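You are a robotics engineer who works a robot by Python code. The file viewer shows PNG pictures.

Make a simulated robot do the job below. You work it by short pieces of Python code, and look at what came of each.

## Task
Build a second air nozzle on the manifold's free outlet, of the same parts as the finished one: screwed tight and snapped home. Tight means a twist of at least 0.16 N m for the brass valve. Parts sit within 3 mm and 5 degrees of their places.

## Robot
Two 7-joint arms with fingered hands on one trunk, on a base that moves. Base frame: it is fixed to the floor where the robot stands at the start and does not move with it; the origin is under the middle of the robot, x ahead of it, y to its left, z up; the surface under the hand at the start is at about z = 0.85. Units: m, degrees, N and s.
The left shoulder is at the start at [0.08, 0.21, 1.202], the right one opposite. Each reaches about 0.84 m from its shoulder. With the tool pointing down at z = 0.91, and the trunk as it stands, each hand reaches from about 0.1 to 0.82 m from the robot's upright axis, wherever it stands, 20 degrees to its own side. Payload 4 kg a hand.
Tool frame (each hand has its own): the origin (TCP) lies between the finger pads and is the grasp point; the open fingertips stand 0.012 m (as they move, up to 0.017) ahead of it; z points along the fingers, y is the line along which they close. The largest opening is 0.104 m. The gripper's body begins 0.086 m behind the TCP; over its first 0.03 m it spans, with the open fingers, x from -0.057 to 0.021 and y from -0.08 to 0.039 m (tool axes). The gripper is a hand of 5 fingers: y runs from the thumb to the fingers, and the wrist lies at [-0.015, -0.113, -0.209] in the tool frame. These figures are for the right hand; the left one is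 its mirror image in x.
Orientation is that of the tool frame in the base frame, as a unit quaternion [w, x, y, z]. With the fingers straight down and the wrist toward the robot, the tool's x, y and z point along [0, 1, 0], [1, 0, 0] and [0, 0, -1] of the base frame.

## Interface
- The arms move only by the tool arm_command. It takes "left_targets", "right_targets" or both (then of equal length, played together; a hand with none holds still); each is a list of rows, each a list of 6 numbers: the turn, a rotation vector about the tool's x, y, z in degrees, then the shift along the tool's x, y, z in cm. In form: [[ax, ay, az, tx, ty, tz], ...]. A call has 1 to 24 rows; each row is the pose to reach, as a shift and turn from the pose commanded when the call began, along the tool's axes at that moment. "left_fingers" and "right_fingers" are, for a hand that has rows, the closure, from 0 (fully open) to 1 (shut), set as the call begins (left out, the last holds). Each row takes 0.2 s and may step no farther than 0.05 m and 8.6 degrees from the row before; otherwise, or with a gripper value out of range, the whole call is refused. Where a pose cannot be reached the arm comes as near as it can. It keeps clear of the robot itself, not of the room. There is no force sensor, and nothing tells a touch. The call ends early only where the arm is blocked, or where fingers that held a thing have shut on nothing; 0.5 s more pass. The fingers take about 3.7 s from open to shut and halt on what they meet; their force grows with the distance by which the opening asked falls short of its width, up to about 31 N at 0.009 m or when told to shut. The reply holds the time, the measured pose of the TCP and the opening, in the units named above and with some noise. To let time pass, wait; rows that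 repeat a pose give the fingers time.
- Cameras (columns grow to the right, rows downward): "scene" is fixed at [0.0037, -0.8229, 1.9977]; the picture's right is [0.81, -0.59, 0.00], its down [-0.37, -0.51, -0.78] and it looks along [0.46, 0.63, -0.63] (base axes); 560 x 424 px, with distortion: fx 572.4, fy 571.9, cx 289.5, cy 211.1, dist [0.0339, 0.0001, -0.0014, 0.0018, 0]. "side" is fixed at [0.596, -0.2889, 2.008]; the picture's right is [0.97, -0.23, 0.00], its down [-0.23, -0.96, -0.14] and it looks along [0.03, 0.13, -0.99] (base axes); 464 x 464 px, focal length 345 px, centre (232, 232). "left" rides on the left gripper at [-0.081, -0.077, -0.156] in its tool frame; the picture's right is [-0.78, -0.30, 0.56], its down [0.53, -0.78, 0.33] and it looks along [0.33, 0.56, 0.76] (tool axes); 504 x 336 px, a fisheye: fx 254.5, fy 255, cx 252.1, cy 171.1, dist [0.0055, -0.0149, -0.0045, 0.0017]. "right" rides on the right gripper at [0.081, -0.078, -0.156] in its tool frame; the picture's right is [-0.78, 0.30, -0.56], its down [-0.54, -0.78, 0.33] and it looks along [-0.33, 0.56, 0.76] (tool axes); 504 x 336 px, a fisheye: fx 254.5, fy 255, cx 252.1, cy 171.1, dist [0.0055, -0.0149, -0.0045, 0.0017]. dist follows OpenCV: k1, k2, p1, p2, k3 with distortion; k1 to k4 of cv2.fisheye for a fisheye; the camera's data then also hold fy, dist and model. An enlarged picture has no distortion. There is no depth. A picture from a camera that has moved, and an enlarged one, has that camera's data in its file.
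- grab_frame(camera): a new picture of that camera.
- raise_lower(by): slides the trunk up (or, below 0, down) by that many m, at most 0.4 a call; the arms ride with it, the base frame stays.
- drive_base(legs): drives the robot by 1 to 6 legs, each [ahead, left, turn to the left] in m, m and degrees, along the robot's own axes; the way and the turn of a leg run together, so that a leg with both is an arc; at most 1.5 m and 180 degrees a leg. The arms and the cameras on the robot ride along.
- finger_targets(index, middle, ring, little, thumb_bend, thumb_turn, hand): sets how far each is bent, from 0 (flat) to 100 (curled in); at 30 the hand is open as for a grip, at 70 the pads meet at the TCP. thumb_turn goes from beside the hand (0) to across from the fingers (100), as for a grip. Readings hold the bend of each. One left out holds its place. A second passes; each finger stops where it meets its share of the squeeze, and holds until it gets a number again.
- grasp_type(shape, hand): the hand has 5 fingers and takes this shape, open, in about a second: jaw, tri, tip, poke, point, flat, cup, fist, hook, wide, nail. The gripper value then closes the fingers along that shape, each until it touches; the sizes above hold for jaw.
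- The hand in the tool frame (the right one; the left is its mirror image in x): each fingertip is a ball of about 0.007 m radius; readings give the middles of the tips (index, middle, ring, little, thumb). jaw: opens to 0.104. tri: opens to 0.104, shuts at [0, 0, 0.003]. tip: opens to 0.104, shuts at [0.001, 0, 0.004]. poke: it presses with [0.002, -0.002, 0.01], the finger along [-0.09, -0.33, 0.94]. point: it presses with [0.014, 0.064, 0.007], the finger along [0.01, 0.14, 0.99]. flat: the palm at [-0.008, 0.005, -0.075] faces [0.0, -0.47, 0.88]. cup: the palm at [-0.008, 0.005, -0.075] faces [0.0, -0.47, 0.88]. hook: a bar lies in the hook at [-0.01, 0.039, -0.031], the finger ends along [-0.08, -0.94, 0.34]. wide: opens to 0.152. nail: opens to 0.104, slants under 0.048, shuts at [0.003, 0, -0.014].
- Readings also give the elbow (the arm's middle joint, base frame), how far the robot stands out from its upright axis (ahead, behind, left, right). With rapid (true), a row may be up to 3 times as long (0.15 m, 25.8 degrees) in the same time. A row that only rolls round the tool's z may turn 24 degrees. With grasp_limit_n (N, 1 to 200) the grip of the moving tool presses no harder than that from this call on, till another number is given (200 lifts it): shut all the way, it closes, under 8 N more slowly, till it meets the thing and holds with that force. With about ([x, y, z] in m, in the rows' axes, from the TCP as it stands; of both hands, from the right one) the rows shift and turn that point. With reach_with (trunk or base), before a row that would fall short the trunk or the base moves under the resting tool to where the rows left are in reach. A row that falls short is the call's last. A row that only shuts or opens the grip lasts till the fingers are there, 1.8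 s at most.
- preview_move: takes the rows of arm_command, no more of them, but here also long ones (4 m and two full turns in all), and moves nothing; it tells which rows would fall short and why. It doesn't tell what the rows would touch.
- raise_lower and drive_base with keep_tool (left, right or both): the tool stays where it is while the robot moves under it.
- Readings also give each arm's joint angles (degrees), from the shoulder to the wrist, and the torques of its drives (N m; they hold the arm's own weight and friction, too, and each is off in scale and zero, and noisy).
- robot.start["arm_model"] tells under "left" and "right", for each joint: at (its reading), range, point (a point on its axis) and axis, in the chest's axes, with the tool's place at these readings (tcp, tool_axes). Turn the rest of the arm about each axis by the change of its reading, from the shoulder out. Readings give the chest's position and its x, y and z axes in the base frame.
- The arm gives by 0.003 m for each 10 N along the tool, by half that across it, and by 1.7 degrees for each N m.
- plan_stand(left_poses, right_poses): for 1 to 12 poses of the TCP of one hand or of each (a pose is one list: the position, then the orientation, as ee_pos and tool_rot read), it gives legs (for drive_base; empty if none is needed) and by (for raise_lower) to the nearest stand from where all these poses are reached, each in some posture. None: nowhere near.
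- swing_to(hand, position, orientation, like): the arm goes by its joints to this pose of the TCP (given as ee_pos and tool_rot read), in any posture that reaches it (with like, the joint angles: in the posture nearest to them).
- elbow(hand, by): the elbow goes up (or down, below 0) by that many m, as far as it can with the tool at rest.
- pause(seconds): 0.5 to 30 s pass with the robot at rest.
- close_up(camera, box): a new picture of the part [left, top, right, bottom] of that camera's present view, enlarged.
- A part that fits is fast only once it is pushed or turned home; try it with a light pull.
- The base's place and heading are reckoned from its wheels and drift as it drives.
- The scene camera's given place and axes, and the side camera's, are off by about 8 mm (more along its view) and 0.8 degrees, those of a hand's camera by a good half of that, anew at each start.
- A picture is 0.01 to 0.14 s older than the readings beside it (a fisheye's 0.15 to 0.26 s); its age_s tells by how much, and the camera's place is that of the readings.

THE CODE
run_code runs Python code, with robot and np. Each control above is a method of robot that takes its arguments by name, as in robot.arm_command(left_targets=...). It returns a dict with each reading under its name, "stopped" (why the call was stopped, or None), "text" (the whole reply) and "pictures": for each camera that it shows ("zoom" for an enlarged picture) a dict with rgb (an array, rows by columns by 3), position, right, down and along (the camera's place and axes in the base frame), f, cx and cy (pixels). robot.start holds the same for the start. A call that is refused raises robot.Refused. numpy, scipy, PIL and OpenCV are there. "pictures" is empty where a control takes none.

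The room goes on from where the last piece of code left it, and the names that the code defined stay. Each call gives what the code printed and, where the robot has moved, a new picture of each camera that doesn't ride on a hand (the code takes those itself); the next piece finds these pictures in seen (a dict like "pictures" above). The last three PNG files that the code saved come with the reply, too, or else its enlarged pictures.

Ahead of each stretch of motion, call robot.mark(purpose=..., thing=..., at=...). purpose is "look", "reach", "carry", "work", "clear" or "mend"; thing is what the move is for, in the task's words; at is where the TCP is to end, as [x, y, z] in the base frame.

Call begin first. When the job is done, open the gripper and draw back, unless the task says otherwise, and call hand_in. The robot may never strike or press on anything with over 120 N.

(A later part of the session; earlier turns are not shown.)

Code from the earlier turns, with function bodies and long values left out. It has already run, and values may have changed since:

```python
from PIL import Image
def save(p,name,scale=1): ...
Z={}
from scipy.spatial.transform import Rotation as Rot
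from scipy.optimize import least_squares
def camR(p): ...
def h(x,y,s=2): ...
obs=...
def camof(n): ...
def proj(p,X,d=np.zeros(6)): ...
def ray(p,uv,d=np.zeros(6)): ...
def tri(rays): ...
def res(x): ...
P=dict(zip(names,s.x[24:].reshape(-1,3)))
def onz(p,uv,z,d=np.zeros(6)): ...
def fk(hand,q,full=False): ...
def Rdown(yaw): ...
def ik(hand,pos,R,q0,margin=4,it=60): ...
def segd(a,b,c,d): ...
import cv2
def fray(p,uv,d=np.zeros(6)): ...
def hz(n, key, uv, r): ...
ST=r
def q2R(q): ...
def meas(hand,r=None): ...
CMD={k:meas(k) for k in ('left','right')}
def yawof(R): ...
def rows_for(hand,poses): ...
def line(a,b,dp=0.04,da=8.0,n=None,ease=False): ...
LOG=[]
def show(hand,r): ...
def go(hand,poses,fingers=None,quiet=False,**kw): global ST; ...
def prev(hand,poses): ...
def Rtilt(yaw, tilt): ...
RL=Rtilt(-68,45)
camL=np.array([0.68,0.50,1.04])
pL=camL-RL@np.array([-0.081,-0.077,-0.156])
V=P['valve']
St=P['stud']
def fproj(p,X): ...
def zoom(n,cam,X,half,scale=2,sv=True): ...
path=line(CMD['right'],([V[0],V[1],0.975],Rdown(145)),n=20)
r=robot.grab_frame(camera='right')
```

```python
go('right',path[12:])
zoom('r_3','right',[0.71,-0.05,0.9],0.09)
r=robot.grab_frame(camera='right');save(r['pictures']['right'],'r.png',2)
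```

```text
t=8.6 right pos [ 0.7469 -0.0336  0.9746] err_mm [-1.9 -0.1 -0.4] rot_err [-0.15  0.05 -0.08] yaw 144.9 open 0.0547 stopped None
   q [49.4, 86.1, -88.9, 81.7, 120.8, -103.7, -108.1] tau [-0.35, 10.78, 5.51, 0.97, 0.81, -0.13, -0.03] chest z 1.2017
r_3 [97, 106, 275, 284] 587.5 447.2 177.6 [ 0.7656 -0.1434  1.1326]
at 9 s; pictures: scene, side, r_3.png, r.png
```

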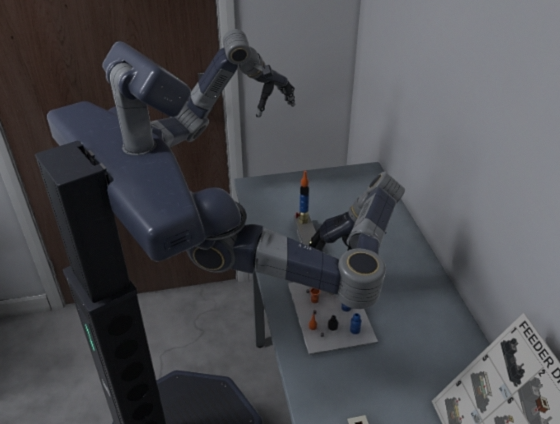

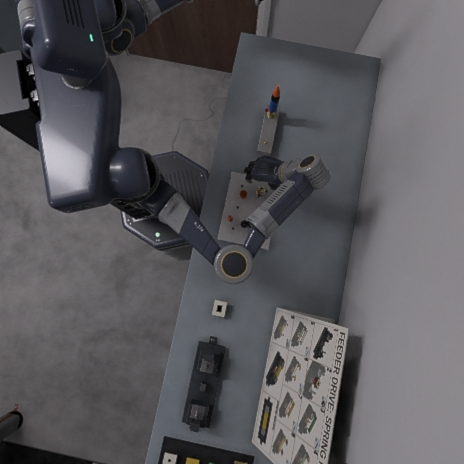

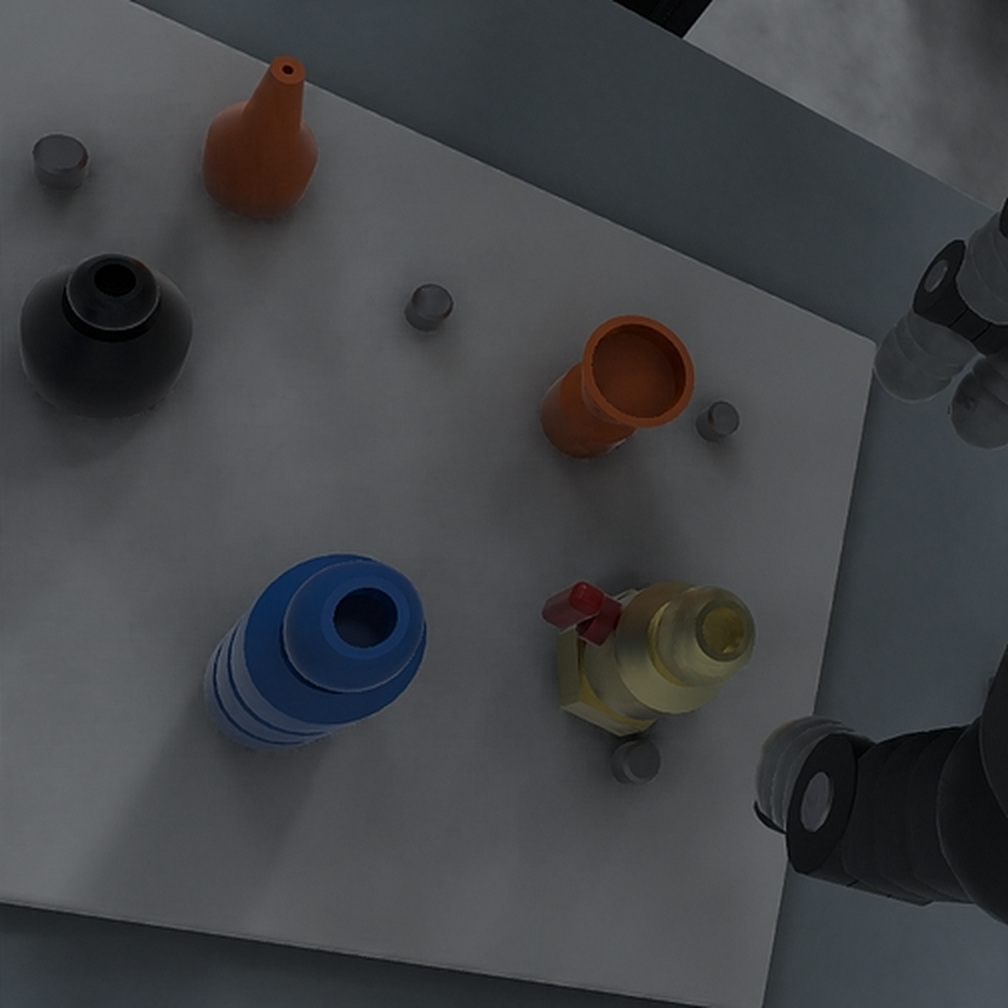

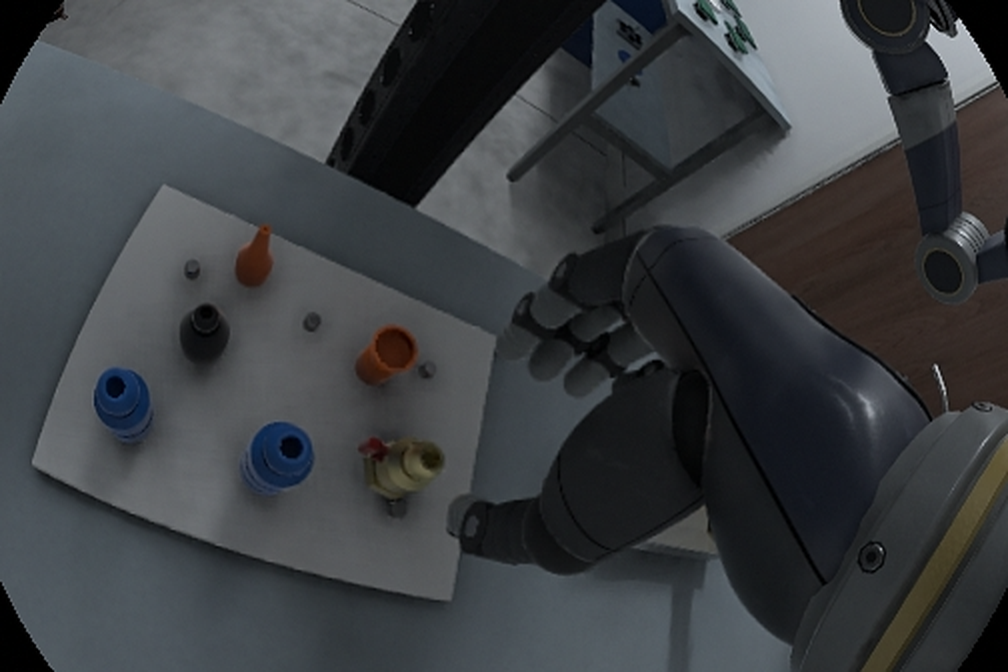

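```python
for n in list(Z):
    if 'cam' not in Z[n] and '_' in n:
        Z[n]=dict(Z[n]);Z[n]['cam']=['scene','side','left','right'][camof(n)];Z[n]['t']=0.0
def add(n,**kw):
    for k,uv in kw.items(): 
        obs.setdefault(k,[]);obs[k]=[o for o in obs[k] if o[0]!=n]+[(n,h(*uv))]
add('sc_val',funnel=(116,412),peg=(535,312),peg2=(110,769))
add('sc_sm',peg3=(389,599))
add('si_t2',funnel=(384,248),peg=(690,208),peg2=(307,424),peg3=(247,709))
add('r_1',valve=(212,147),blue3=(542,331),blue2=(827,656),black=(445,741),peg=(437,182),peg2=(86,665),peg3=(353,962))
add('l_1',ftip=(474,245),stud=(874,437),mmp=(111,573))
add('r_2',valve=(885,362),blue3=(792,549),blue2=(475,809),black=(373,558),orange=(250,329),funnel=(640,268),peg2=(440,360),peg3=(141,538),peg=(871,471),tmp=(672,52))
add('r_2b',stud=(366,619),mmm=(174,614),mpm=(319,809),bolt=(133,802))
add('r_3',valve=(724,630),blue3=(365,618),black=(116,279),orange=(288,70),funnel=(638,371),peg2=(433,302),peg3=(61,153),peg=(641,759),tmp=(876,343))
CORR={}
def rig(d): return Rot.from_rotvec(d[3:]).as_matrix(),d[:3]
def campose(p,G,e=np.zeros(6)):
    R=camR(p);c=np.array(p['position'],float)
    Rm,tm=rig(G[p['cam']]);c=c+R@tm;R=R@Rm
    if p['cam'] in ('left','right'):
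        Re,te=rig(e);o=p['tool'][0] if 'tool' in p else c
        c=o+Re@(c-o)+te;R=Re@R
    if p['t']==0 or p['cam'] in('scene','side'):
        o=G['odo'];Ro=Rot.from_rotvec([0,0,o[2]]).as_matrix();c0=np.array([.34,.19,0]);c=c0+Ro@(c-c0)+[o[0],o[1],0];R=Ro@R
    return c,R
def pj(p,cR,X):
    v=(np.asarray(X)-cR[0])@cR[1]
    return np.stack([p['f']*v[...,0]/v[...,2]+p['cx'],p['f']*v[...,1]/v[...,2]+p['cy']],-1)
def bundle(verbose=True):
    global G,P
    names=[k for k in obs if len(obs[k])>=2]
    keys=sorted({(Z[n]['cam'],Z[n]['t']) for k in names for n,_ in obs[k] if Z[n]['cam'] in('left','right')})
    X0=np.array([P[k] if k in P else tri([ray(Z[n],uv) for n,uv in obs[k]]) for k in names])
    sg=np.r_[([.006]*3+[np.radians(.55)]*3)*2,([.003]*3+[np.radians(.35)]*3)*2,.006,.006,np.radians(.6),([.0005]*3+[np.radians(.12)]*3)*len(keys)]
    ng=len(sg);byim={}
    for i,k in enumerate(names):
        for n,uv in obs[k]: byim.setdefault(n,[]).append((i,uv))
    def un(x): return dict(scene=x[:6],side=x[6:12],left=x[12:18],right=x[18:24],odo=x[24:27]),dict(zip(keys,x[27:ng].reshape(-1,6))),x[ng:].reshape(-1,3)
    def res(x):
        G,E,X=un(x);r=[x[:ng]/sg]
        for n,l in byim.items():
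            p=Z[n];cR=campose(p,G,E.get((p['cam'],p['t']),np.zeros(6)))
            r.append(((pj(p,cR,X[[i for i,_ in l]])-np.array([uv for _,uv in l]))/0.6).ravel())
        return np.concatenate(r)
    s=least_squares(res,np.r_[np.zeros(ng),X0.ravel()],x_scale=1e-3,loss='soft_l1',f_scale=2)
    G,E,X=un(s.x);CORR.update(E);P.update(dict(zip(names,X)))
    sd=np.sqrt(np.diag(np.linalg.inv(s.jac.T@s.jac)))[ng:].reshape(-1,3)
    if verbose:
        print('rms',np.sqrt(np.mean(s.fun[ng:]**2)),'max',np.abs(s.fun[ng:]).max())
        for k in('left','right'):print(k,G[k][:3]*1000,np.degrees(G[k][3:]))
        print('odo',G['odo'])
        for k,e in E.items():print(k,(e[:3]*1000).round(2),np.degrees(e[3:]).round(2))
        for k,x,d in zip(names,X,sd):print(k,x,(d*1000).round(1))
bundle()
```

```text
rms 0.6434314321706732 max 2.1371281771248127
left [-3.024  -0.1794 -1.9754] [-0.0978 -0.5603  0.1197]
right [1.2952 3.4361 4.8992] [-0.6044  0.0405  0.0469]
odo [ 0.004  -0.0004  0.0014]
('left', 0.0) [0.01 0.04 0.11] [ 0.02 -0.02  0.03]
('left', 3.0) [-0.01 -0.   -0.02] [ 0.03  0.01 -0.02]
('right', 0.0) [-0.07 -0.05 -0.09] [-0.04  0.08 -0.05]
('right', 3.0) [-0.07 -0.01  0.34] [ 0.06 -0.07  0.05]
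('right', 6.4) [ 0.17  0.07 -0.52] [-0.04 -0.06 -0.06]
('right', 8.6) [-0.12 -0.06  0.14] [-0.02  0.02  0.02]
stud [0.8087 0.127  0.9003] [1.2 1.3 2.8]
ftip [0.85   0.2187 1.0725] [1.4 1.5 2.6]
valve [ 0.7534 -0.0328  0.9199] [0.7 0.8 2.8]
blue3 [ 0.7446 -0.1009  0.9421] [0.6 0.6 2.7]
blue2 [ 0.7139 -0.1689  0.921 ] [0.5 0.5 2.8]
black [ 0.6763 -0.1275  0.9029] [0.5 0.5 2.8]
orange [ 0.6349 -0.099   0.9094] [0.6 0.6 2.7]
tpp [ 0.8333 -0.0104  0.863 ] [0.9 1.  3. ]
tmp [0.6756 0.0598 0.8634] [0.9 1.1 2.9]
tmm [ 0.5784 -0.1565  0.8626] [0.7 0.7 2.9]
tpm [ 0.7367 -0.2272  0.861 ] [0.7 0.6 3. ]
mmm [0.7742 0.1059 0.8908] [1.1 1.2 2.8]
mpm [0.8167 0.0873 0.89  ] [1.1 1.2 2.9]
mmp [0.8421 0.2578 0.891 ] [1.5 1.7 2.9]
bolt [0.7895 0.0844 0.8646] [1.  1.2 2.9]
funnel [ 0.6941 -0.0323  0.8995] [0.7 0.8 2.8]
peg [ 0.7747 -0.0333  0.872 ] [0.8 0.9 2.9]
peg2 [ 0.6673 -0.0661  0.8713] [0.6 0.7 2.8]
peg3 [ 0.6366 -0.1341  0.8713] [0.5 0.5 2.8]
at 9 s; pictures: none, as the robot has not moved
```

```python
from PIL import ImageDraw
def cp(p): return p['pose'] if 'pose' in p else campose(p,G,CORR.get((p['cam'],p['t']),np.zeros(6)))
def bright(p,g=0.6,scale=2):
    a=(255*(np.asarray(p['rgb'],float)/255)**g).clip(0,255).astype('uint8');im=Image.fromarray(a)
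    return im.resize((im.width*scale,im.height*scale),Image.BICUBIC)
def dots(im,uv,col,scale=2,r=1):
    d=ImageDraw.Draw(im)
    for u,v in np.atleast_2d(uv):
        x,y=(u+.5)*scale-.5,(v+.5)*scale-.5;d.ellipse([x-r,y-r,x+r,y+r],fill=col)
def sph(c,X,rad,n=40):
    v=X-c;L=np.linalg.norm(v);v=v/L;a=np.cross(v,[0.1,0.2,1]);a/=np.linalg.norm(a);b=np.cross(v,a)
    t=np.linspace(0,2*np.pi,n,endpoint=False)[:,None];return X-v*rad**2/L+rad*np.sqrt(1-(rad/L)**2)*(a*np.cos(t)+b*np.sin(t))
pt,Rt=meas('right')
z=zoom('r_f','right',pt+Rt@[-0.005,0,0],0.055,sv=False)
im=bright(z);cR=campose(z,G)
for f in ST['right_fingertips']: dots(im,pj(z,cR,sph(cR[0],pt+Rt@f,0.007)),'red')
im.save('ov.png')
z=zoom('si_f','side',pt,0.07,sv=False)
im=bright(z);cR=cp(z)
for f in ST['right_fingertips']: dots(im,pj(z,cR,sph(cR[0],pt+Rt@f,0.007)),'red')
im.save('ov2.png')
z=zoom('sc_f','scene',pt,0.07,sv=False)
im=bright(z);cR=cp(z)
for f in ST['right_fingertips']: dots(im,pj(z,cR,sph(cR[0],pt+Rt@f,0.007)),'red')
im.save('ov3.png')
```

```text
r_f [181, 147, 324, 290] 806.6 250.2 81.9 [ 0.7656 -0.1434  1.1326]
si_f [238, 164, 283, 209] 3560.6 -61.9 701.2 [ 0.596  -0.2889  2.008 ]
sc_f [314, 230, 368, 283] 4527.4 -126.8 -149.4 [ 0.0037 -0.8229  1.9977]
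at 9 s; pictures: ov.png, ov2.png, ov3.png
```

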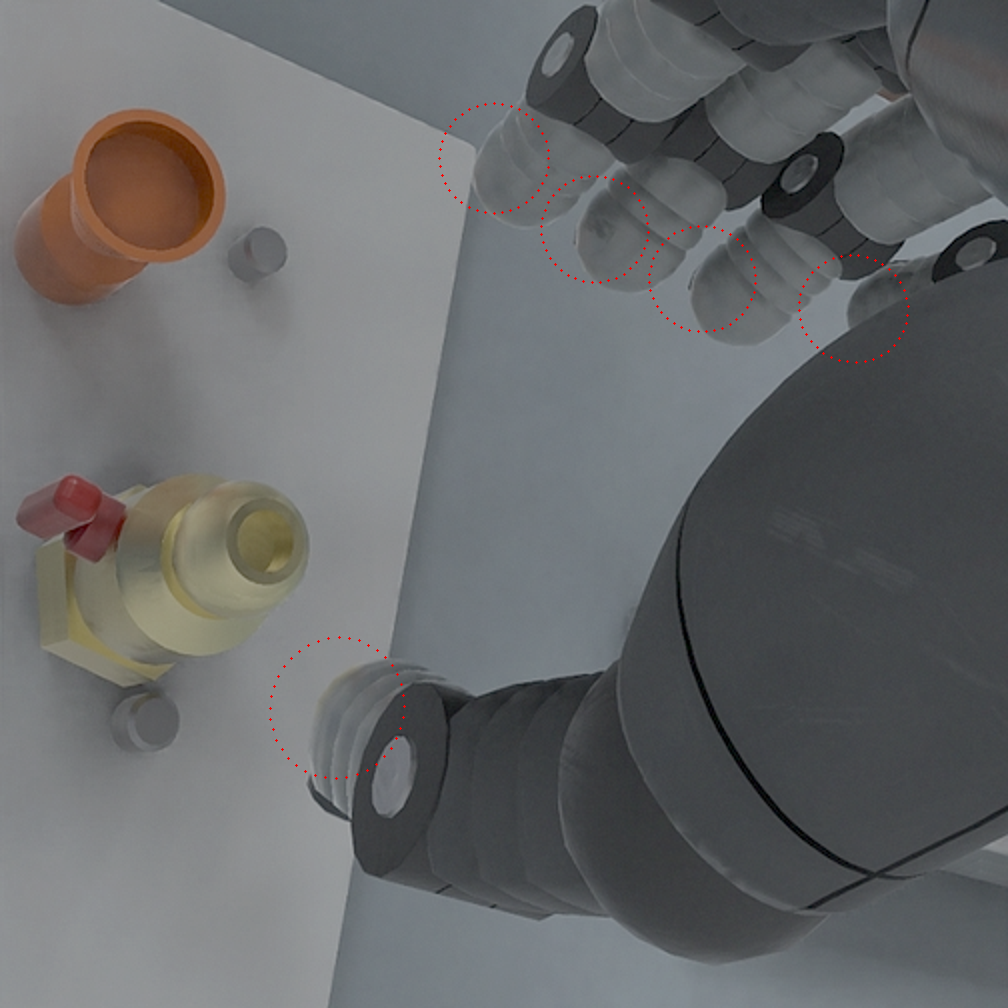

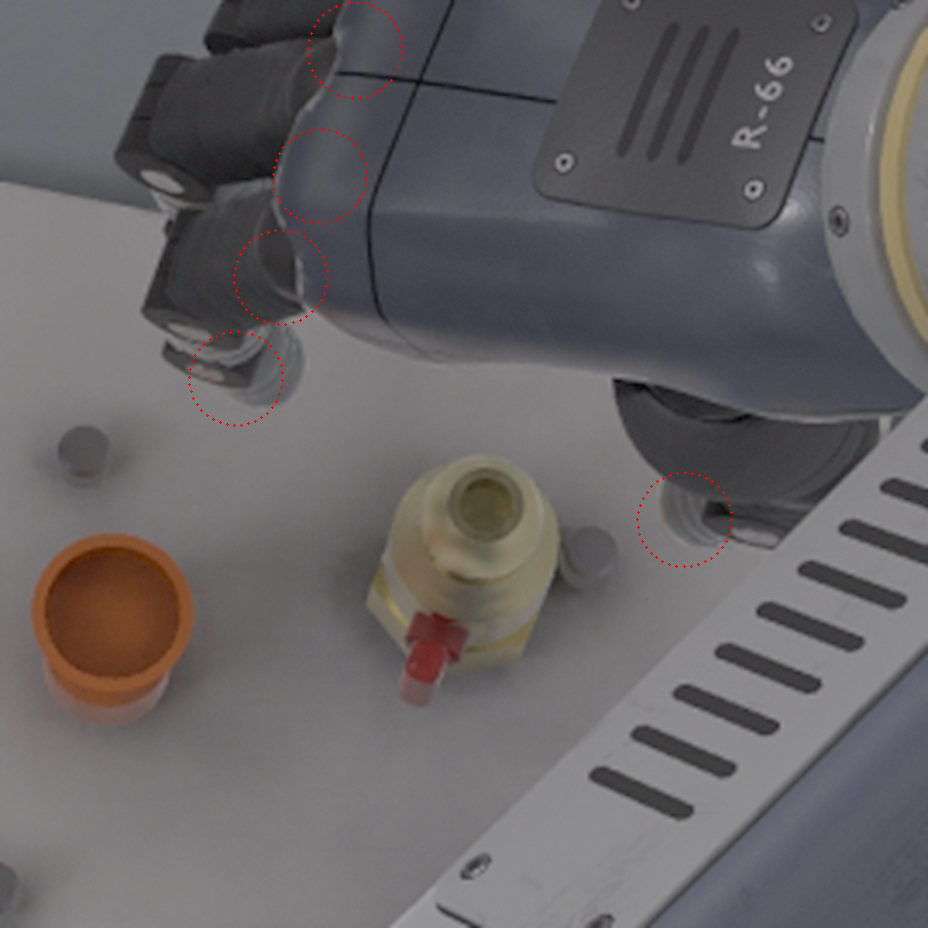

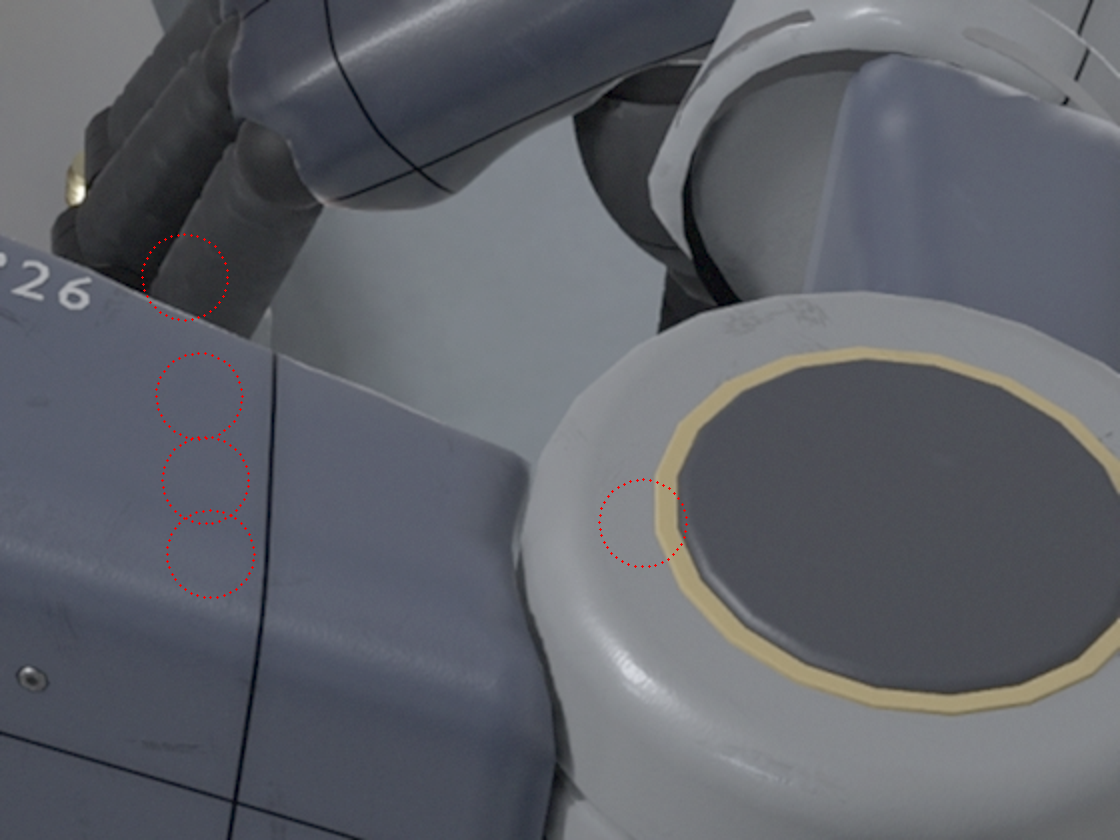

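```python
FT=np.array(ST['right_fingertips'])
TOBS=[('r_f',FT[0],h(527,175)),('r_f',FT[1],h(631,238)),('r_f',FT[2],h(746,291)),('r_f',FT[4],h(380,733)),('si_f',FT[0],h(257,358)),('si_f',FT[4],h(706,500))]
add('r_f',valve=(265,540),funnel=(149,185),peg=(151,718))
add('si_f',valve=(486,504),funnel=(113,612),peg=(592,551))
def bundle(verbose=True,sp=.0008,sr=.15):
    global G,P
    names=[k for k in obs if len(obs[k])>=2]
    keys=sorted({(Z[n]['cam'],Z[n]['t']) for k in names for n,_ in obs[k] if Z[n]['cam'] in('left','right')})
    X0=np.array([P[k] if k in P else tri([ray(Z[n],uv) for n,uv in obs[k]]) for k in names])
    sg=np.r_[([.006]*3+[np.radians(.55)]*3)*2,([.003]*3+[np.radians(.35)]*3)*2,.006,.006,np.radians(.6),([sp]*3+[np.radians(sr)]*3)*len(keys)]
    ng=len(sg);byim={}
    for i,k in enumerate(names):
        for n,uv in obs[k]: byim.setdefault(n,[]).append((i,uv))
    def un(x): return dict(scene=x[:6],side=x[6:12],left=x[12:18],right=x[18:24],odo=x[24:27]),dict(zip(keys,x[27:ng].reshape(-1,6))),x[ng:].reshape(-1,3)
    def res(x):
        G,E,X=un(x);r=[x[:ng]/sg]
        for n,l in byim.items():
            p=Z[n];cR=campose(p,G,E.get((p['cam'],p['t']),np.zeros(6)))
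            r.append(((pj(p,cR,X[[i for i,_ in l]])-np.array([uv for _,uv in l]))/0.6).ravel())
        for n,f,uv in TOBS:
            p=Z[n];cR=campose(p,G,E.get((p['cam'],p['t']),np.zeros(6)))
            Re,te=rig(E.get(('right',p['t']),np.zeros(6)));Xf=p['rtool'][0]+te+Re@p['rtool'][1]@f
            r.append((pj(p,cR,Xf)-uv)/3.0)
        return np.concatenate(r)
    s=least_squares(res,np.r_[np.zeros(ng),X0.ravel()],x_scale=1e-3,loss='soft_l1',f_scale=2)
    G,E,X=un(s.x);CORR.update(E);P.update(dict(zip(names,X)))
    sd=np.sqrt(np.diag(np.linalg.inv(s.jac.T@s.jac)))[ng:].reshape(-1,3)
    if verbose:
        print('rms',np.sqrt(np.mean(s.fun[ng:]**2)),'max',np.abs(s.fun[ng:]).max(),'tips',s.fun[-2*len(TOBS):].round(1))
        for k in('left','right'):print(k,G[k][:3]*1000,np.degrees(G[k][3:]))
        print('odo',G['odo'])
        for k,e in E.items():print(k,(e[:3]*1000).round(2),np.degrees(e[3:]).round(2))
        for k,x,d in zip(names,X,sd):print(k,x,(d*1000).round(1))
bundle()
Re,te=rig(CORR[('right',8.6)]);print('valve in tool',(Re@Rt).T@(P['valve']-pt-te))
```

```text
rms 0.666725852113017 max 1.9820221780027225 tips [ 0.3 -1.5 -0.1  0.1 -1.1 -0.2 -1.2 -0.7 -0.6 -0.  -0.3  0.4]
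left [0.222  4.2427 0.6419] [-0.3137 -0.5423 -0.0327]
right [-2.6235  2.7946  9.0746] [-0.5384 -0.0856 -0.2265]
odo [ 0.0047 -0.0026  0.0027]
('left', 0.0) [0.17 0.07 0.12] [ 0.04 -0.03  0.06]
('left', 3.0) [-0.35  0.06 -0.25] [ 0.04 -0.02 -0.02]
('right', 0.0) [-0.36 -0.17 -0.15] [-0.03  0.14 -0.07]
('right', 3.0) [-1.28 -0.64  0.53] [-0.04 -0.03  0.09]
('right', 6.4) [ 0.96 -0.51 -0.73] [-0.04 -0.03 -0.03]
('right', 8.6) [0.46 1.41 0.58] [-0.02  0.03 -0.  ]
stud [0.8054 0.1276 0.8949] [1.1 1.4 1.6]
ftip [0.8466 0.2194 1.0667] [1.3 1.6 1.3]
valve [ 0.7513 -0.0322  0.9148] [0.7 0.9 1.5]
blue3 [ 0.7428 -0.1002  0.9371] [0.7 0.8 1.5]
blue2 [ 0.7125 -0.1682  0.9161] [0.7 0.7 1.6]
black [ 0.6747 -0.1273  0.8981] [0.7 0.8 1.6]
orange [ 0.6332 -0.099   0.9046] [0.7 0.8 1.5]
tpp [ 0.8307 -0.0096  0.8577] [0.9 1.1 1.8]
tmp [0.673  0.0599 0.8581] [0.9 1.2 1.7]
tmm [ 0.577  -0.1567  0.8583] [0.9 0.9 1.9]
tpm [ 0.7354 -0.2265  0.8562] [0.9 0.8 1.9]
mmm [0.7712 0.1063 0.8854] [1.  1.3 1.6]
mpm [0.8136 0.088  0.8847] [1.  1.3 1.6]
mmp [0.8382 0.2585 0.8852] [1.4 1.8 1.8]
bolt [0.7865 0.0849 0.8593] [1.  1.3 1.7]
funnel [ 0.692  -0.032   0.8944] [0.7 0.9 1.6]
peg [ 0.7727 -0.0323  0.8664] [0.8 1.  1.7]
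peg2 [ 0.6653 -0.0659  0.8663] [0.7 0.9 1.6]
peg3 [ 0.635  -0.134   0.8665] [0.7 0.8 1.6]
valve in tool [-0.0024 -0.0032  0.0604]
at 9 s; pictures: none, as the robot has not moved
```

```python
pc,Rc=CMD['right']
tgt=pc+Rc@[-0.0004,-0.0030,0.0874]
mid=pc+Rc@[-0.0004,-0.0030,0.035]
go('right',line(CMD['right'],(mid,Rc),n=2)+line((mid,Rc),(tgt,Rc),n=4),fingers=0.56)
pt,Rt=meas('right')
z=zoom('r_4','right',pt+Rt@[-0.002,0,0],0.05,sv=False);bright(z).save('a.png')
z=zoom('si_4','side',pt,0.06,sv=False);bright(z).save('b.png')
print(ST['right_fingertips'])
```

```text
t=10.2 right pos [ 0.7506 -0.0339  0.8879] err_mm [-0.9  1.   0.3] rot_err [-0.15  0.05 -0.13] yaw 144.9 open 0.0449 stopped None
   q [48.6, 76.9, -95.3, 77.4, 111.7, -97.9, -114.4] tau [-0.88, 10.96, 4.84, 2.18, 0.73, -0.19, -0.09] chest z 1.2015
r_4 [185, 153, 317, 285] 884.0 256.3 66.8 [ 0.7679 -0.1439  1.0449]
si_4 [241, 176, 277, 211] 4450.7 -116.0 728.2 [ 0.596  -0.2889  2.008 ]
[[0.0056, 0.0304, 0.0047], [-0.0111, 0.0285, 0.0036], [-0.0268, 0.0303, 0.0006], [-0.0432, 0.033, -0.0123], [-0.0002, -0.0309, 0.0028]]
at 10 s; pictures: scene, side, a.png, b.png
```

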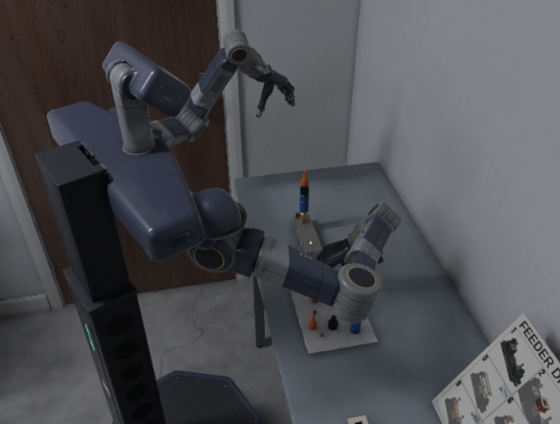

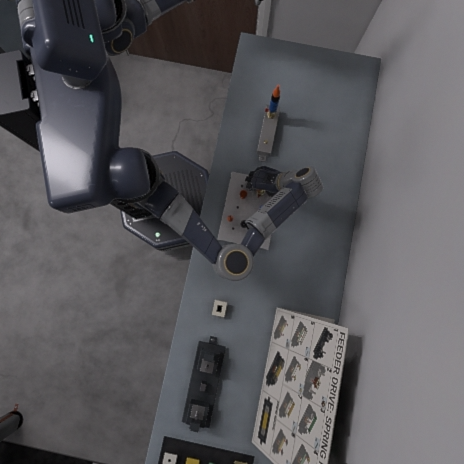

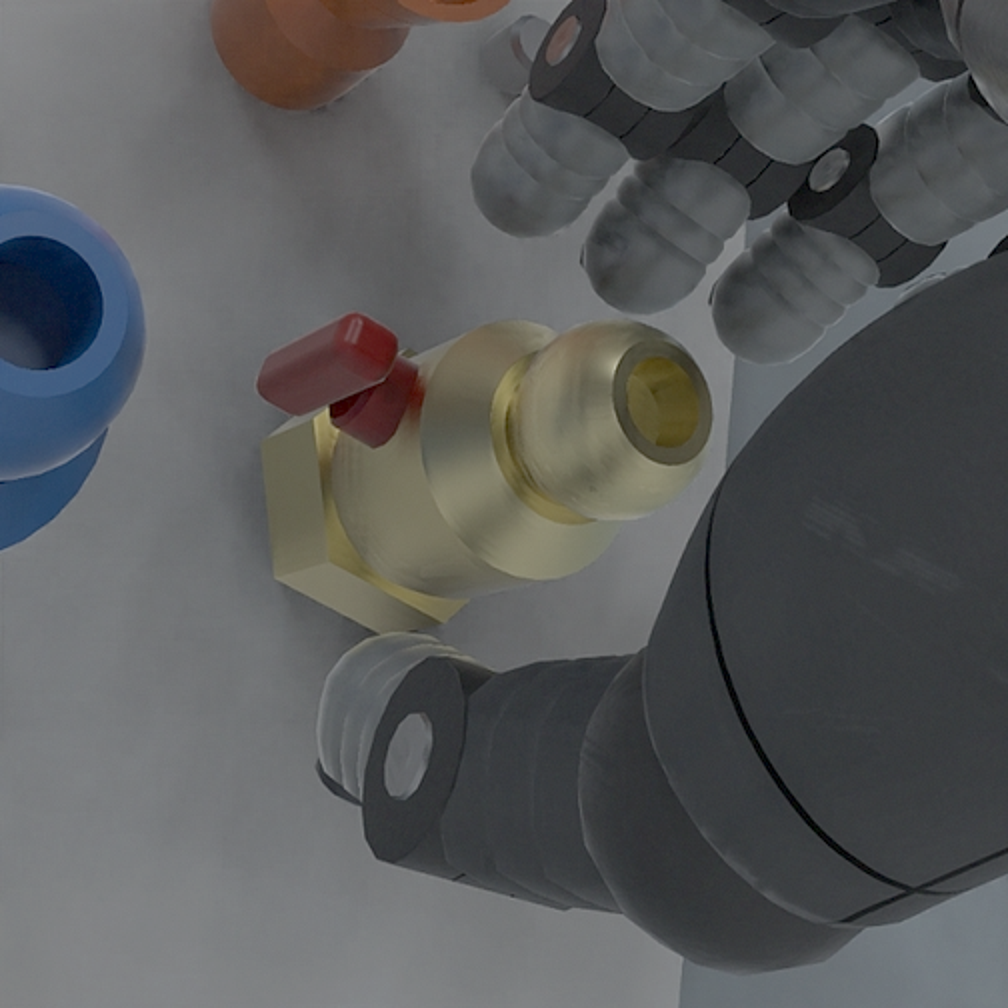

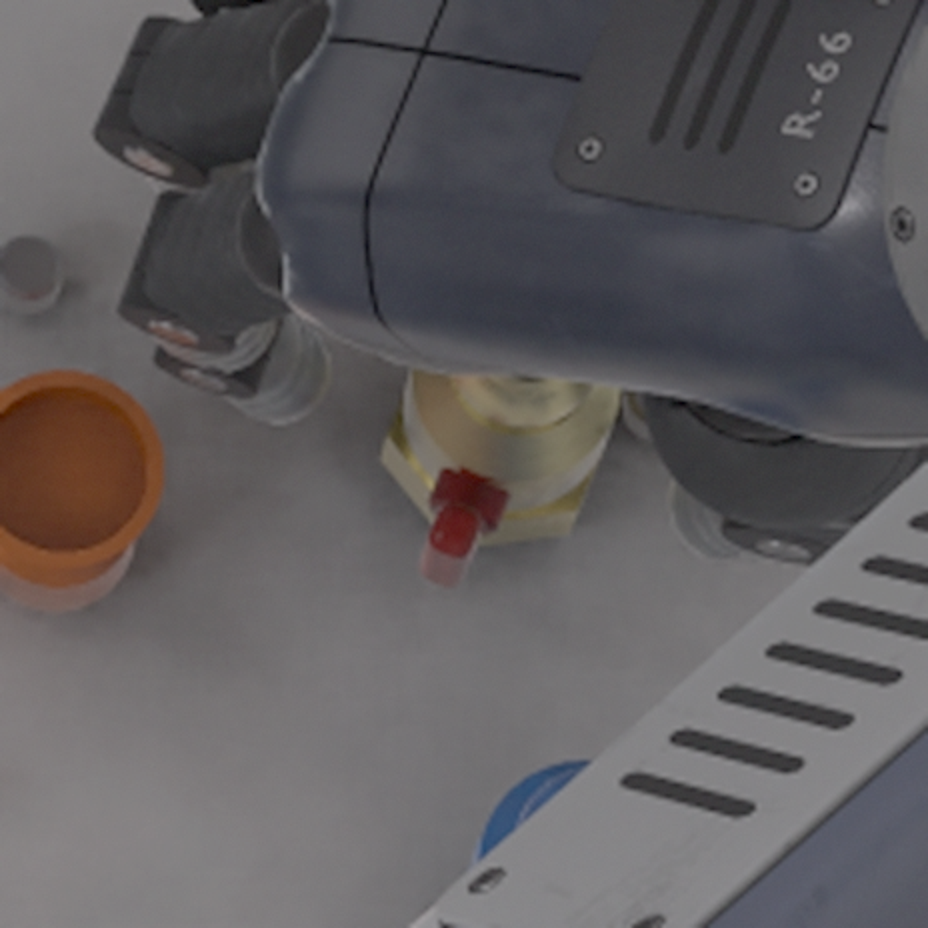

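```python
FT=np.array(ST['right_fingertips'])
TOBS+=[('r_4',FT[0],h(530,178)),('r_4',FT[1],h(641,256)),('r_4',FT[2],h(769,306)),('r_4',FT[4],h(393,708)),('si_4',FT[0],h(275,365)),('si_4',FT[4],h(728,502))]
add('r_4',valve=(662,402));add('si_4',funnel=(62,469))
add('r_4',vhexA=(328,562),vhexB=(275,580));add('r_f',vhexA=(70,638),vhexB=(42,648))
bundle()
Re,te=rig(CORR[('right',10.2)]);print('valve in tool',(Re@Rt).T@(P['valve']-pt-te))
```

```text
rms 0.7506187509025892 max 2.6934636924156243 tips [-0.5 -2.7 -0.8 -1.  -1.7 -1.3 -2.3 -1.8 -0.4  1.2 -0.5  1.5  0.5 -0.3  0.9  1.2 -0.4  1.1  1.1  2.5 -0.6 -1.4  0.1 -1.7]
left [-2.1143  5.1212  2.0407] [-0.3666 -0.6645 -0.0056]
right [-1.8689  3.6678  9.5851] [-0.538  -0.1276 -0.235 ]
odo [ 0.0028 -0.004   0.003 ]
('left', 0.0) [0.08 0.07 0.11] [0.02 0.   0.05]
('left', 3.0) [-0.18  0.24 -0.23] [ 0.06 -0.03 -0.01]
('right', 0.0) [-0.31 -0.16 -0.16] [-0.03  0.13 -0.09]
('right', 3.0) [-0.74 -0.54  0.62] [-0.03 -0.07  0.07]
('right', 6.4) [ 0.3  -0.67 -1.36] [-0.03 -0.03 -0.03]
('right', 8.6) [ 0.78  0.96 -0.71] [-0.01  0.04 -0.01]
('right', 10.2) [-0.19  0.14  2.94] [-0.02 -0.04  0.01]
stud [0.8068 0.1301 0.8913] [0.9 1.2 1.5]
ftip [0.848  0.2223 1.0647] [1.1 1.4 1.2]
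valve [ 0.7523 -0.0309  0.9111] [0.6 0.7 1.3]
blue3 [ 0.7437 -0.0995  0.9337] [0.5 0.6 1.3]
blue2 [ 0.7132 -0.1681  0.9125] [0.6 0.6 1.4]
black [ 0.675  -0.1269  0.8945] [0.5 0.6 1.4]
orange [ 0.6332 -0.0984  0.9011] [0.6 0.7 1.3]
tpp [ 0.8323 -0.008   0.8537] [0.8 0.9 1.6]
tmp [0.6733 0.0618 0.8542] [0.8 1.  1.5]
tmm [ 0.5767 -0.1565  0.8543] [0.7 0.8 1.7]
tpm [ 0.7364 -0.2266  0.8519] [0.8 0.7 1.7]
mmm [0.7722 0.1086 0.8818] [0.8 1.1 1.4]
mpm [0.815  0.0902 0.8809] [0.8 1.1 1.5]
mmp [0.8397 0.262  0.8816] [1.2 1.6 1.6]
bolt [0.7877 0.0871 0.8554] [0.8 1.1 1.5]
funnel [ 0.6924 -0.0308  0.8907] [0.6 0.7 1.4]
peg [ 0.7738 -0.031   0.8624] [0.6 0.8 1.5]
peg2 [ 0.6656 -0.065   0.8624] [0.6 0.7 1.4]
peg3 [ 0.6351 -0.1337  0.8627] [0.6 0.7 1.4]
vhexA [ 0.7591 -0.0447  0.8679] [0.6 1.2 2.4]
vhexB [ 0.7594 -0.0453  0.8563] [0.6 1.3 2.8]
valve in tool [-0.0034  0.0001 -0.0203]
at 10 s; pictures: none, as the robot has not moved
```

```python
z=zoom('r_4b','right',pt+Rt@[-0.002,0,0],0.05,sv=False)
def gray(p): return cv2.cvtColor(np.asarray(p['rgb']).astype('uint8'),cv2.COLOR_RGB2GRAY).astype('float32')
print('shift since',cv2.phaseCorrelate(gray(Z['r_4'])[:330,:230],gray(z)[:330,:230]),z['age_s'])
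pc,Rc=CMD['right']
go('right',[(pc+[0,0,-0.003],Rc)]*4,fingers=0.81)
pt,Rt=meas('right')
z=zoom('r_5','right',pt+Rt@[-0.002,0,0],0.05,sv=False);bright(z).save('a.png')
z=zoom('si_5','side',pt,0.06,sv=False);bright(z).save('b.png')
print(ST['right_fingertips'],ST['right_bend'])
```

```text
r_4b [185, 153, 317, 285] 884.0 256.3 66.8 [ 0.7679 -0.1439  1.0449]
shift since ((0.004583230762847279, 0.006418599914866263), 0.9542548427316877) 0.251
t=11.5 right pos [ 0.7508 -0.0341  0.8854] err_mm [-0.7  0.8  0.8] rot_err [-0.15  0.05 -0.13] yaw 144.9 open 0.0221 stopped None
   q [48.5, 76.6, -95.5, 77.3, 111.5, -97.6, -114.6] tau [-0.72, 11.41, 4.99, 1.9, 0.76, -0.29, -0.08] chest z 1.2015
r_5 [185, 153, 316, 284] 892.1 258.2 67.2 [ 0.7685 -0.1447  1.043 ]
si_5 [241, 176, 277, 212] 4450.7 -116.0 721.8 [ 0.596  -0.2889  2.008 ]
[[0.0078, 0.0178, 0.0041], [-0.0112, 0.0191, 0.0044], [-0.0276, 0.0146, 0.0002], [-0.0425, 0.0176, -0.0124], [-0.0002, -0.0148, 0.0021]] [62.0, 61.0, 64.0, 64.0, 63.0, 100.0]
at 11 s; pictures: scene, side, a.png, b.png
```

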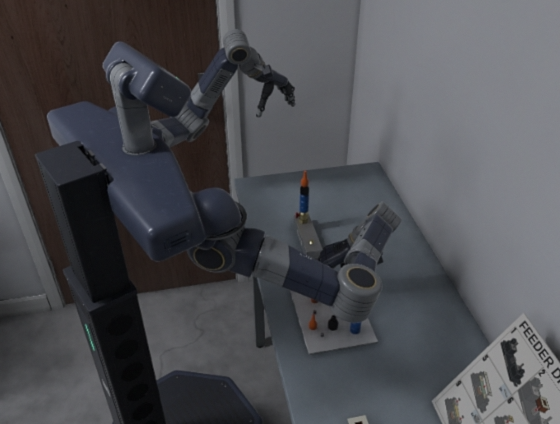

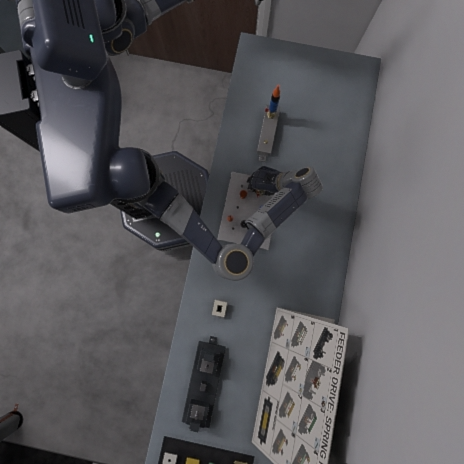

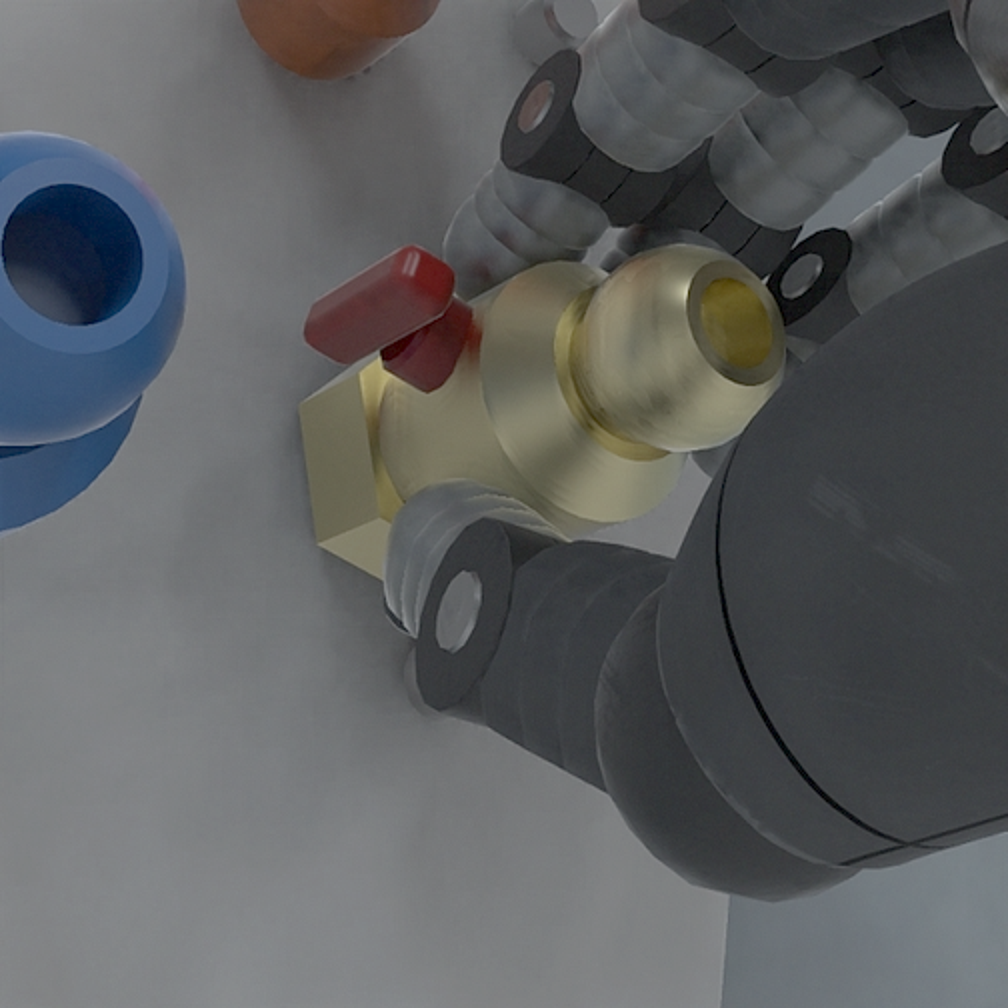

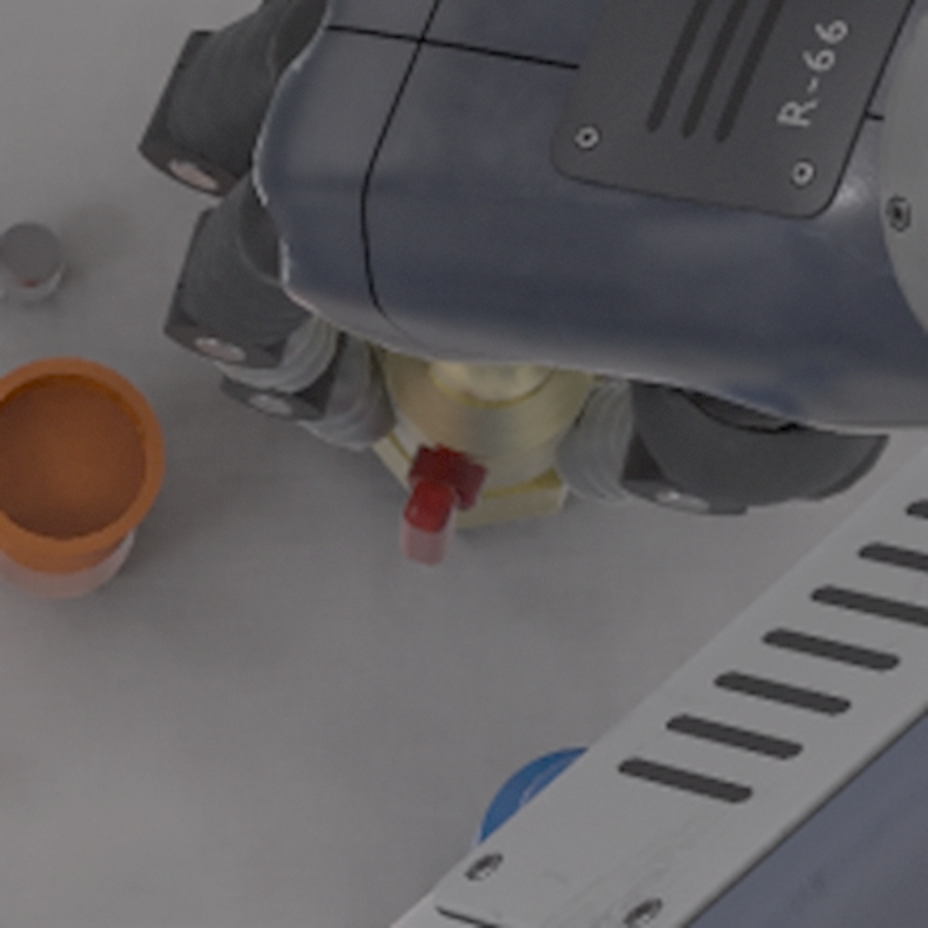

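```python
FT=np.array(ST['right_fingertips'])
add('r_5',blue3=(71,255));add('r_4',blue3=(37,303))
stp=np.r_[path[5][0]-path[4][0],0,0,np.radians(145/20)]
LAG={('right',6.4):stp,('right',8.6):stp,('right',10.2):np.r_[0,0,-0.0131,0,0,0],('right',3.0):np.r_[0.0087,0.005,0,0,0,0],('left',3.0):np.r_[0.0087,0.005,0,0,0,0]}
def bundle(verbose=True,sp=.0006,sr=.12,only=None):
    global G,P,TC
    names=[k for k in obs if len(obs[k])>=2]
    keys=sorted({(Z[n]['cam'],Z[n]['t']) for k in names for n,_ in obs[k] if Z[n]['cam'] in('left','right')})
    X0=np.array([P[k] if k in P else tri([ray(Z[n],uv) for n,uv in obs[k]]) for k in names])
    sg=np.r_[([.006]*3+[np.radians(.55)]*3)*2,([.003]*3+[np.radians(.35)]*3)*2,.006,.006,np.radians(.6),([sp]*3+[np.radians(sr)]*3)*len(keys),[.5]*len(LAG)]
    ng=len(sg);nk=ng-len(LAG);byim={}
    for i,k in enumerate(names):
        for n,uv in obs[k]: byim.setdefault(n,[]).append((i,uv))
    def un(x):
        T=dict(zip(keys,x[27:nk].reshape(-1,6)));E=dict(T)
        for k,l in zip(LAG,x[nk:ng]): E[k]=E[k]-l*LAG[k]
        return dict(scene=x[:6],side=x[6:12],left=x[12:18],right=x[18:24],odo=x[24:27]),E,T,x[ng:].reshape(-1,3)
    def res(x):
        G,E,T,X=un(x);r=[x[:ng]/sg]
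        for n,l in byim.items():
            p=Z[n];cR=campose(p,G,E.get((p['cam'],p['t']),np.zeros(6)))
            r.append(((pj(p,cR,X[[i for i,_ in l]])-np.array([uv for _,uv in l]))/0.6).ravel())
        for n,f,uv in TOBS:
            p=Z[n];cR=campose(p,G,T.get((p['cam'],p['t']),np.zeros(6)))
            Re,te=rig(T.get(('right',p['t']),np.zeros(6)));Xf=p['rtool'][0]+te+Re@p['rtool'][1]@f
            r.append((pj(p,cR,Xf)-uv)/4.0)
        return np.concatenate(r)
    s=least_squares(res,np.r_[np.zeros(ng),X0.ravel()],x_scale=np.r_[sg,[.002]*X0.size],loss='soft_l1',f_scale=2)
    G,E,TC,X=un(s.x);CORR.update(E);P.update(dict(zip(names,X)))
    sd=np.sqrt(np.diag(np.linalg.inv(s.jac.T@s.jac)))[ng:].reshape(-1,3)
    if verbose:
        print('rms',np.sqrt(np.mean(s.fun[ng:]**2)),'max',np.abs(s.fun[ng:]).max(),'tips',s.fun[-2*len(TOBS):].round(1),'lag',s.x[nk:ng])
        for k in('left','right'):print(k,G[k][:3]*1000,np.degrees(G[k][3:]))
        print('odo',G['odo'])
        for k,e in TC.items():print(k,(e[:3]*1000).round(2),np.degrees(e[3:]).round(2))
        for k,x,d in zip(names,X,sd):
            if only is None or k in only: print(k,x,(d*1000).round(1))
bundle()
```

```text
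rms 0.6703784896983482 max 2.0540580415261664 tips [-0.3 -1.6 -0.6 -0.5 -1.4 -0.8 -1.1 -1.3 -0.7  0.4 -0.6  0.4  0.5  0.2  0.7  1.2 -0.3  1.   1.5  2.  -0.6  0.4 -0.1 -0. ] lag [ 0.0039 -0.0106  0.4759  0.3312  0.2138]
left [-2.0611  2.1474  2.0539] [-0.1972 -0.5953  0.1191]
right [-2.5088  2.7605  8.1825] [-0.6587  0.0278 -0.0069]
odo [ 0.0018 -0.0023  0.0015]
('left', 0.0) [0.07 0.07 0.06] [ 0.02 -0.01  0.04]
('left', 3.0) [-0.07  0.06 -0.1 ] [ 0.04 -0.01 -0.03]
('right', 0.0) [-0.2  -0.13 -0.13] [-0.03  0.1  -0.03]
('right', 3.0) [-0.02 -0.06  0.49] [ 0.04 -0.11  0.04]
('right', 6.4) [ 0.29 -0.4  -0.85] [-0.07 -0.03 -0.01]
('right', 8.6) [0.27 1.28 0.25] [-0.02  0.02 -0.06]
('right', 10.2) [-0.52 -0.91  0.1 ] [ 0.06 -0.02 -0.  ]
('right', 11.5) [0.   0.26 0.11] [-0.01  0.   -0.  ]
stud [0.8068 0.1279 0.8947] [0.8 1.2 1.4]
ftip [0.8481 0.2196 1.0672] [1.1 1.4 1.2]
valve [ 0.7517 -0.032   0.9143] [0.4 0.7 1.2]
blue3 [ 0.7428 -0.1002  0.9367] [0.5 0.6 1.2]
blue2 [ 0.712  -0.1684  0.9157] [0.6 0.5 1.3]
black [ 0.6743 -0.1271  0.8976] [0.5 0.5 1.3]
orange [ 0.6328 -0.0985  0.9042] [0.6 0.6 1.2]
tpp [ 0.8314 -0.0097  0.8573] [0.7 1.  1.5]
tmp [0.6736 0.0606 0.8577] [0.7 1.  1.4]
tmm [ 0.5763 -0.1561  0.8575] [0.8 0.7 1.6]
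tpm [ 0.7349 -0.2268  0.8555] [0.8 0.6 1.6]
mmm [0.7723 0.1067 0.8852] [0.7 1.1 1.4]
mpm [0.8148 0.0881 0.8844] [0.7 1.1 1.4]
mmp [0.8401 0.2589 0.8852] [1.2 1.6 1.5]
bolt [0.7876 0.0852 0.8589] [0.7 1.1 1.4]
funnel [ 0.6921 -0.0316  0.894 ] [0.5 0.7 1.3]
peg [ 0.7731 -0.0322  0.8659] [0.5 0.8 1.4]
peg2 [ 0.6653 -0.0655  0.8657] [0.5 0.6 1.3]
peg3 [ 0.6345 -0.1337  0.8659] [0.6 0.5 1.3]
vhexA [ 0.7584 -0.0449  0.8689] [0.5 1.1 2.2]
vhexB [ 0.7587 -0.0452  0.8567] [0.5 1.2 2.5]
at 11 s; pictures: none, as the robot has not moved
```

```python
from scipy.interpolate import CubicSpline
def bez(pts,n,R0,R1,r0=0.15,r1=0.95):
    # smooth Bezier path with eased ends
    pts=np.array(pts,float);out=[];rv=Rot.from_matrix(R1@R0.T).as_rotvec()
    for i in range(1,n+1):
        u=i/n;t=0.25*u+0.75*(3*u*u-2*u**3);b=pts.copy()
        while len(b)>1:b=b[:-1]*(1-t)+b[1:]*t
        w=np.clip((u-r0)/(r1-r0),0,1)
        out.append((b[0],Rot.from_rotvec(rv*w).as_matrix()@R0))
    return out
St=P['stud'].copy();pc,Rc=CMD['right'];R1=Rdown(160)
hov=np.r_[St[:2],0.945]-R1@[-0.003,0.003,0]
robot.mark(purpose="carry",thing="brass valve",at=[float(hov[0]),float(hov[1]),0.92])
up=[(pc+[0,0,d],Rc) for d in (0.005,0.013)]
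pth=up+bez([up[-1][0],pc+[0,0,0.075],pc+[0,0.02,0.085],hov+[0,0,0.025],hov],10,Rc,R1)
print(np.array([p for p,_ in pth]))
go('right',pth+pth[-1:])
pt,Rt=meas('right')
z=zoom('r_6','right',pt+Rt@[-0.002,0,0.02],0.06,sv=False);bright(z).save('a.png')
z=zoom('si_6','side',St+[0,0,0.02],0.06,sv=False);bright(z).save('b.png')
z=zoom('sc_6','scene',St+[0,0,0.02],0.06,sv=False);bright(z).save('c.png')
print(ST['right_fingertips'],ST['right_bend'])
```

```text
[[ 0.7515 -0.0349  0.8896]
 [ 0.7515 -0.0349  0.8976]
 [ 0.7515 -0.0347  0.9084]
 [ 0.752  -0.0322  0.9246]
 [ 0.754  -0.0241  0.9409]
 [ 0.7595 -0.0062  0.9537]
 [ 0.7693  0.0222  0.9612]
 [ 0.7822  0.0571  0.9632]
 [ 0.7949  0.0898  0.9608]
 [ 0.8039  0.1125  0.9554]
 [ 0.8079  0.1224  0.9493]
 [ 0.8085  0.1241  0.945 ]]
t=15.0 right pos [0.8064 0.1245 0.9449] err_mm [-2.1  0.4 -0.1] rot_err [-0.16  0.03 -0.11] yaw 159.9 open 0.0196 stopped None
   q [14.6, 84.3, -90.0, 56.7, 118.3, -103.6, -114.4] tau [-0.57, 13.08, 4.7, 1.34, 0.71, -0.23, -0.1] chest z 1.2012
r_6 [164, 149, 309, 294] 786.5 309.2 71.9 [0.853  0.0232 1.103 ]
si_6 [247, 124, 282, 159] 4577.9 -198.9 1431.8 [ 0.596  -0.2889  2.008 ]
sc_6 [299, 211, 340, 253] 5721.1 -19.9 0.7 [ 0.0037 -0.8229  1.9977]
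[[0.006, 0.0171, 0.0043], [-0.0106, 0.0172, 0.0035], [-0.0264, 0.0173, 0.0001], [-0.042, 0.0192, -0.0114], [0.0004, -0.0183, 0.0032]] [63.0, 62.0, 63.0, 63.0, 63.0, 100.0]
at 15 s; pictures: scene, side, a.png, b.png, c.png
```

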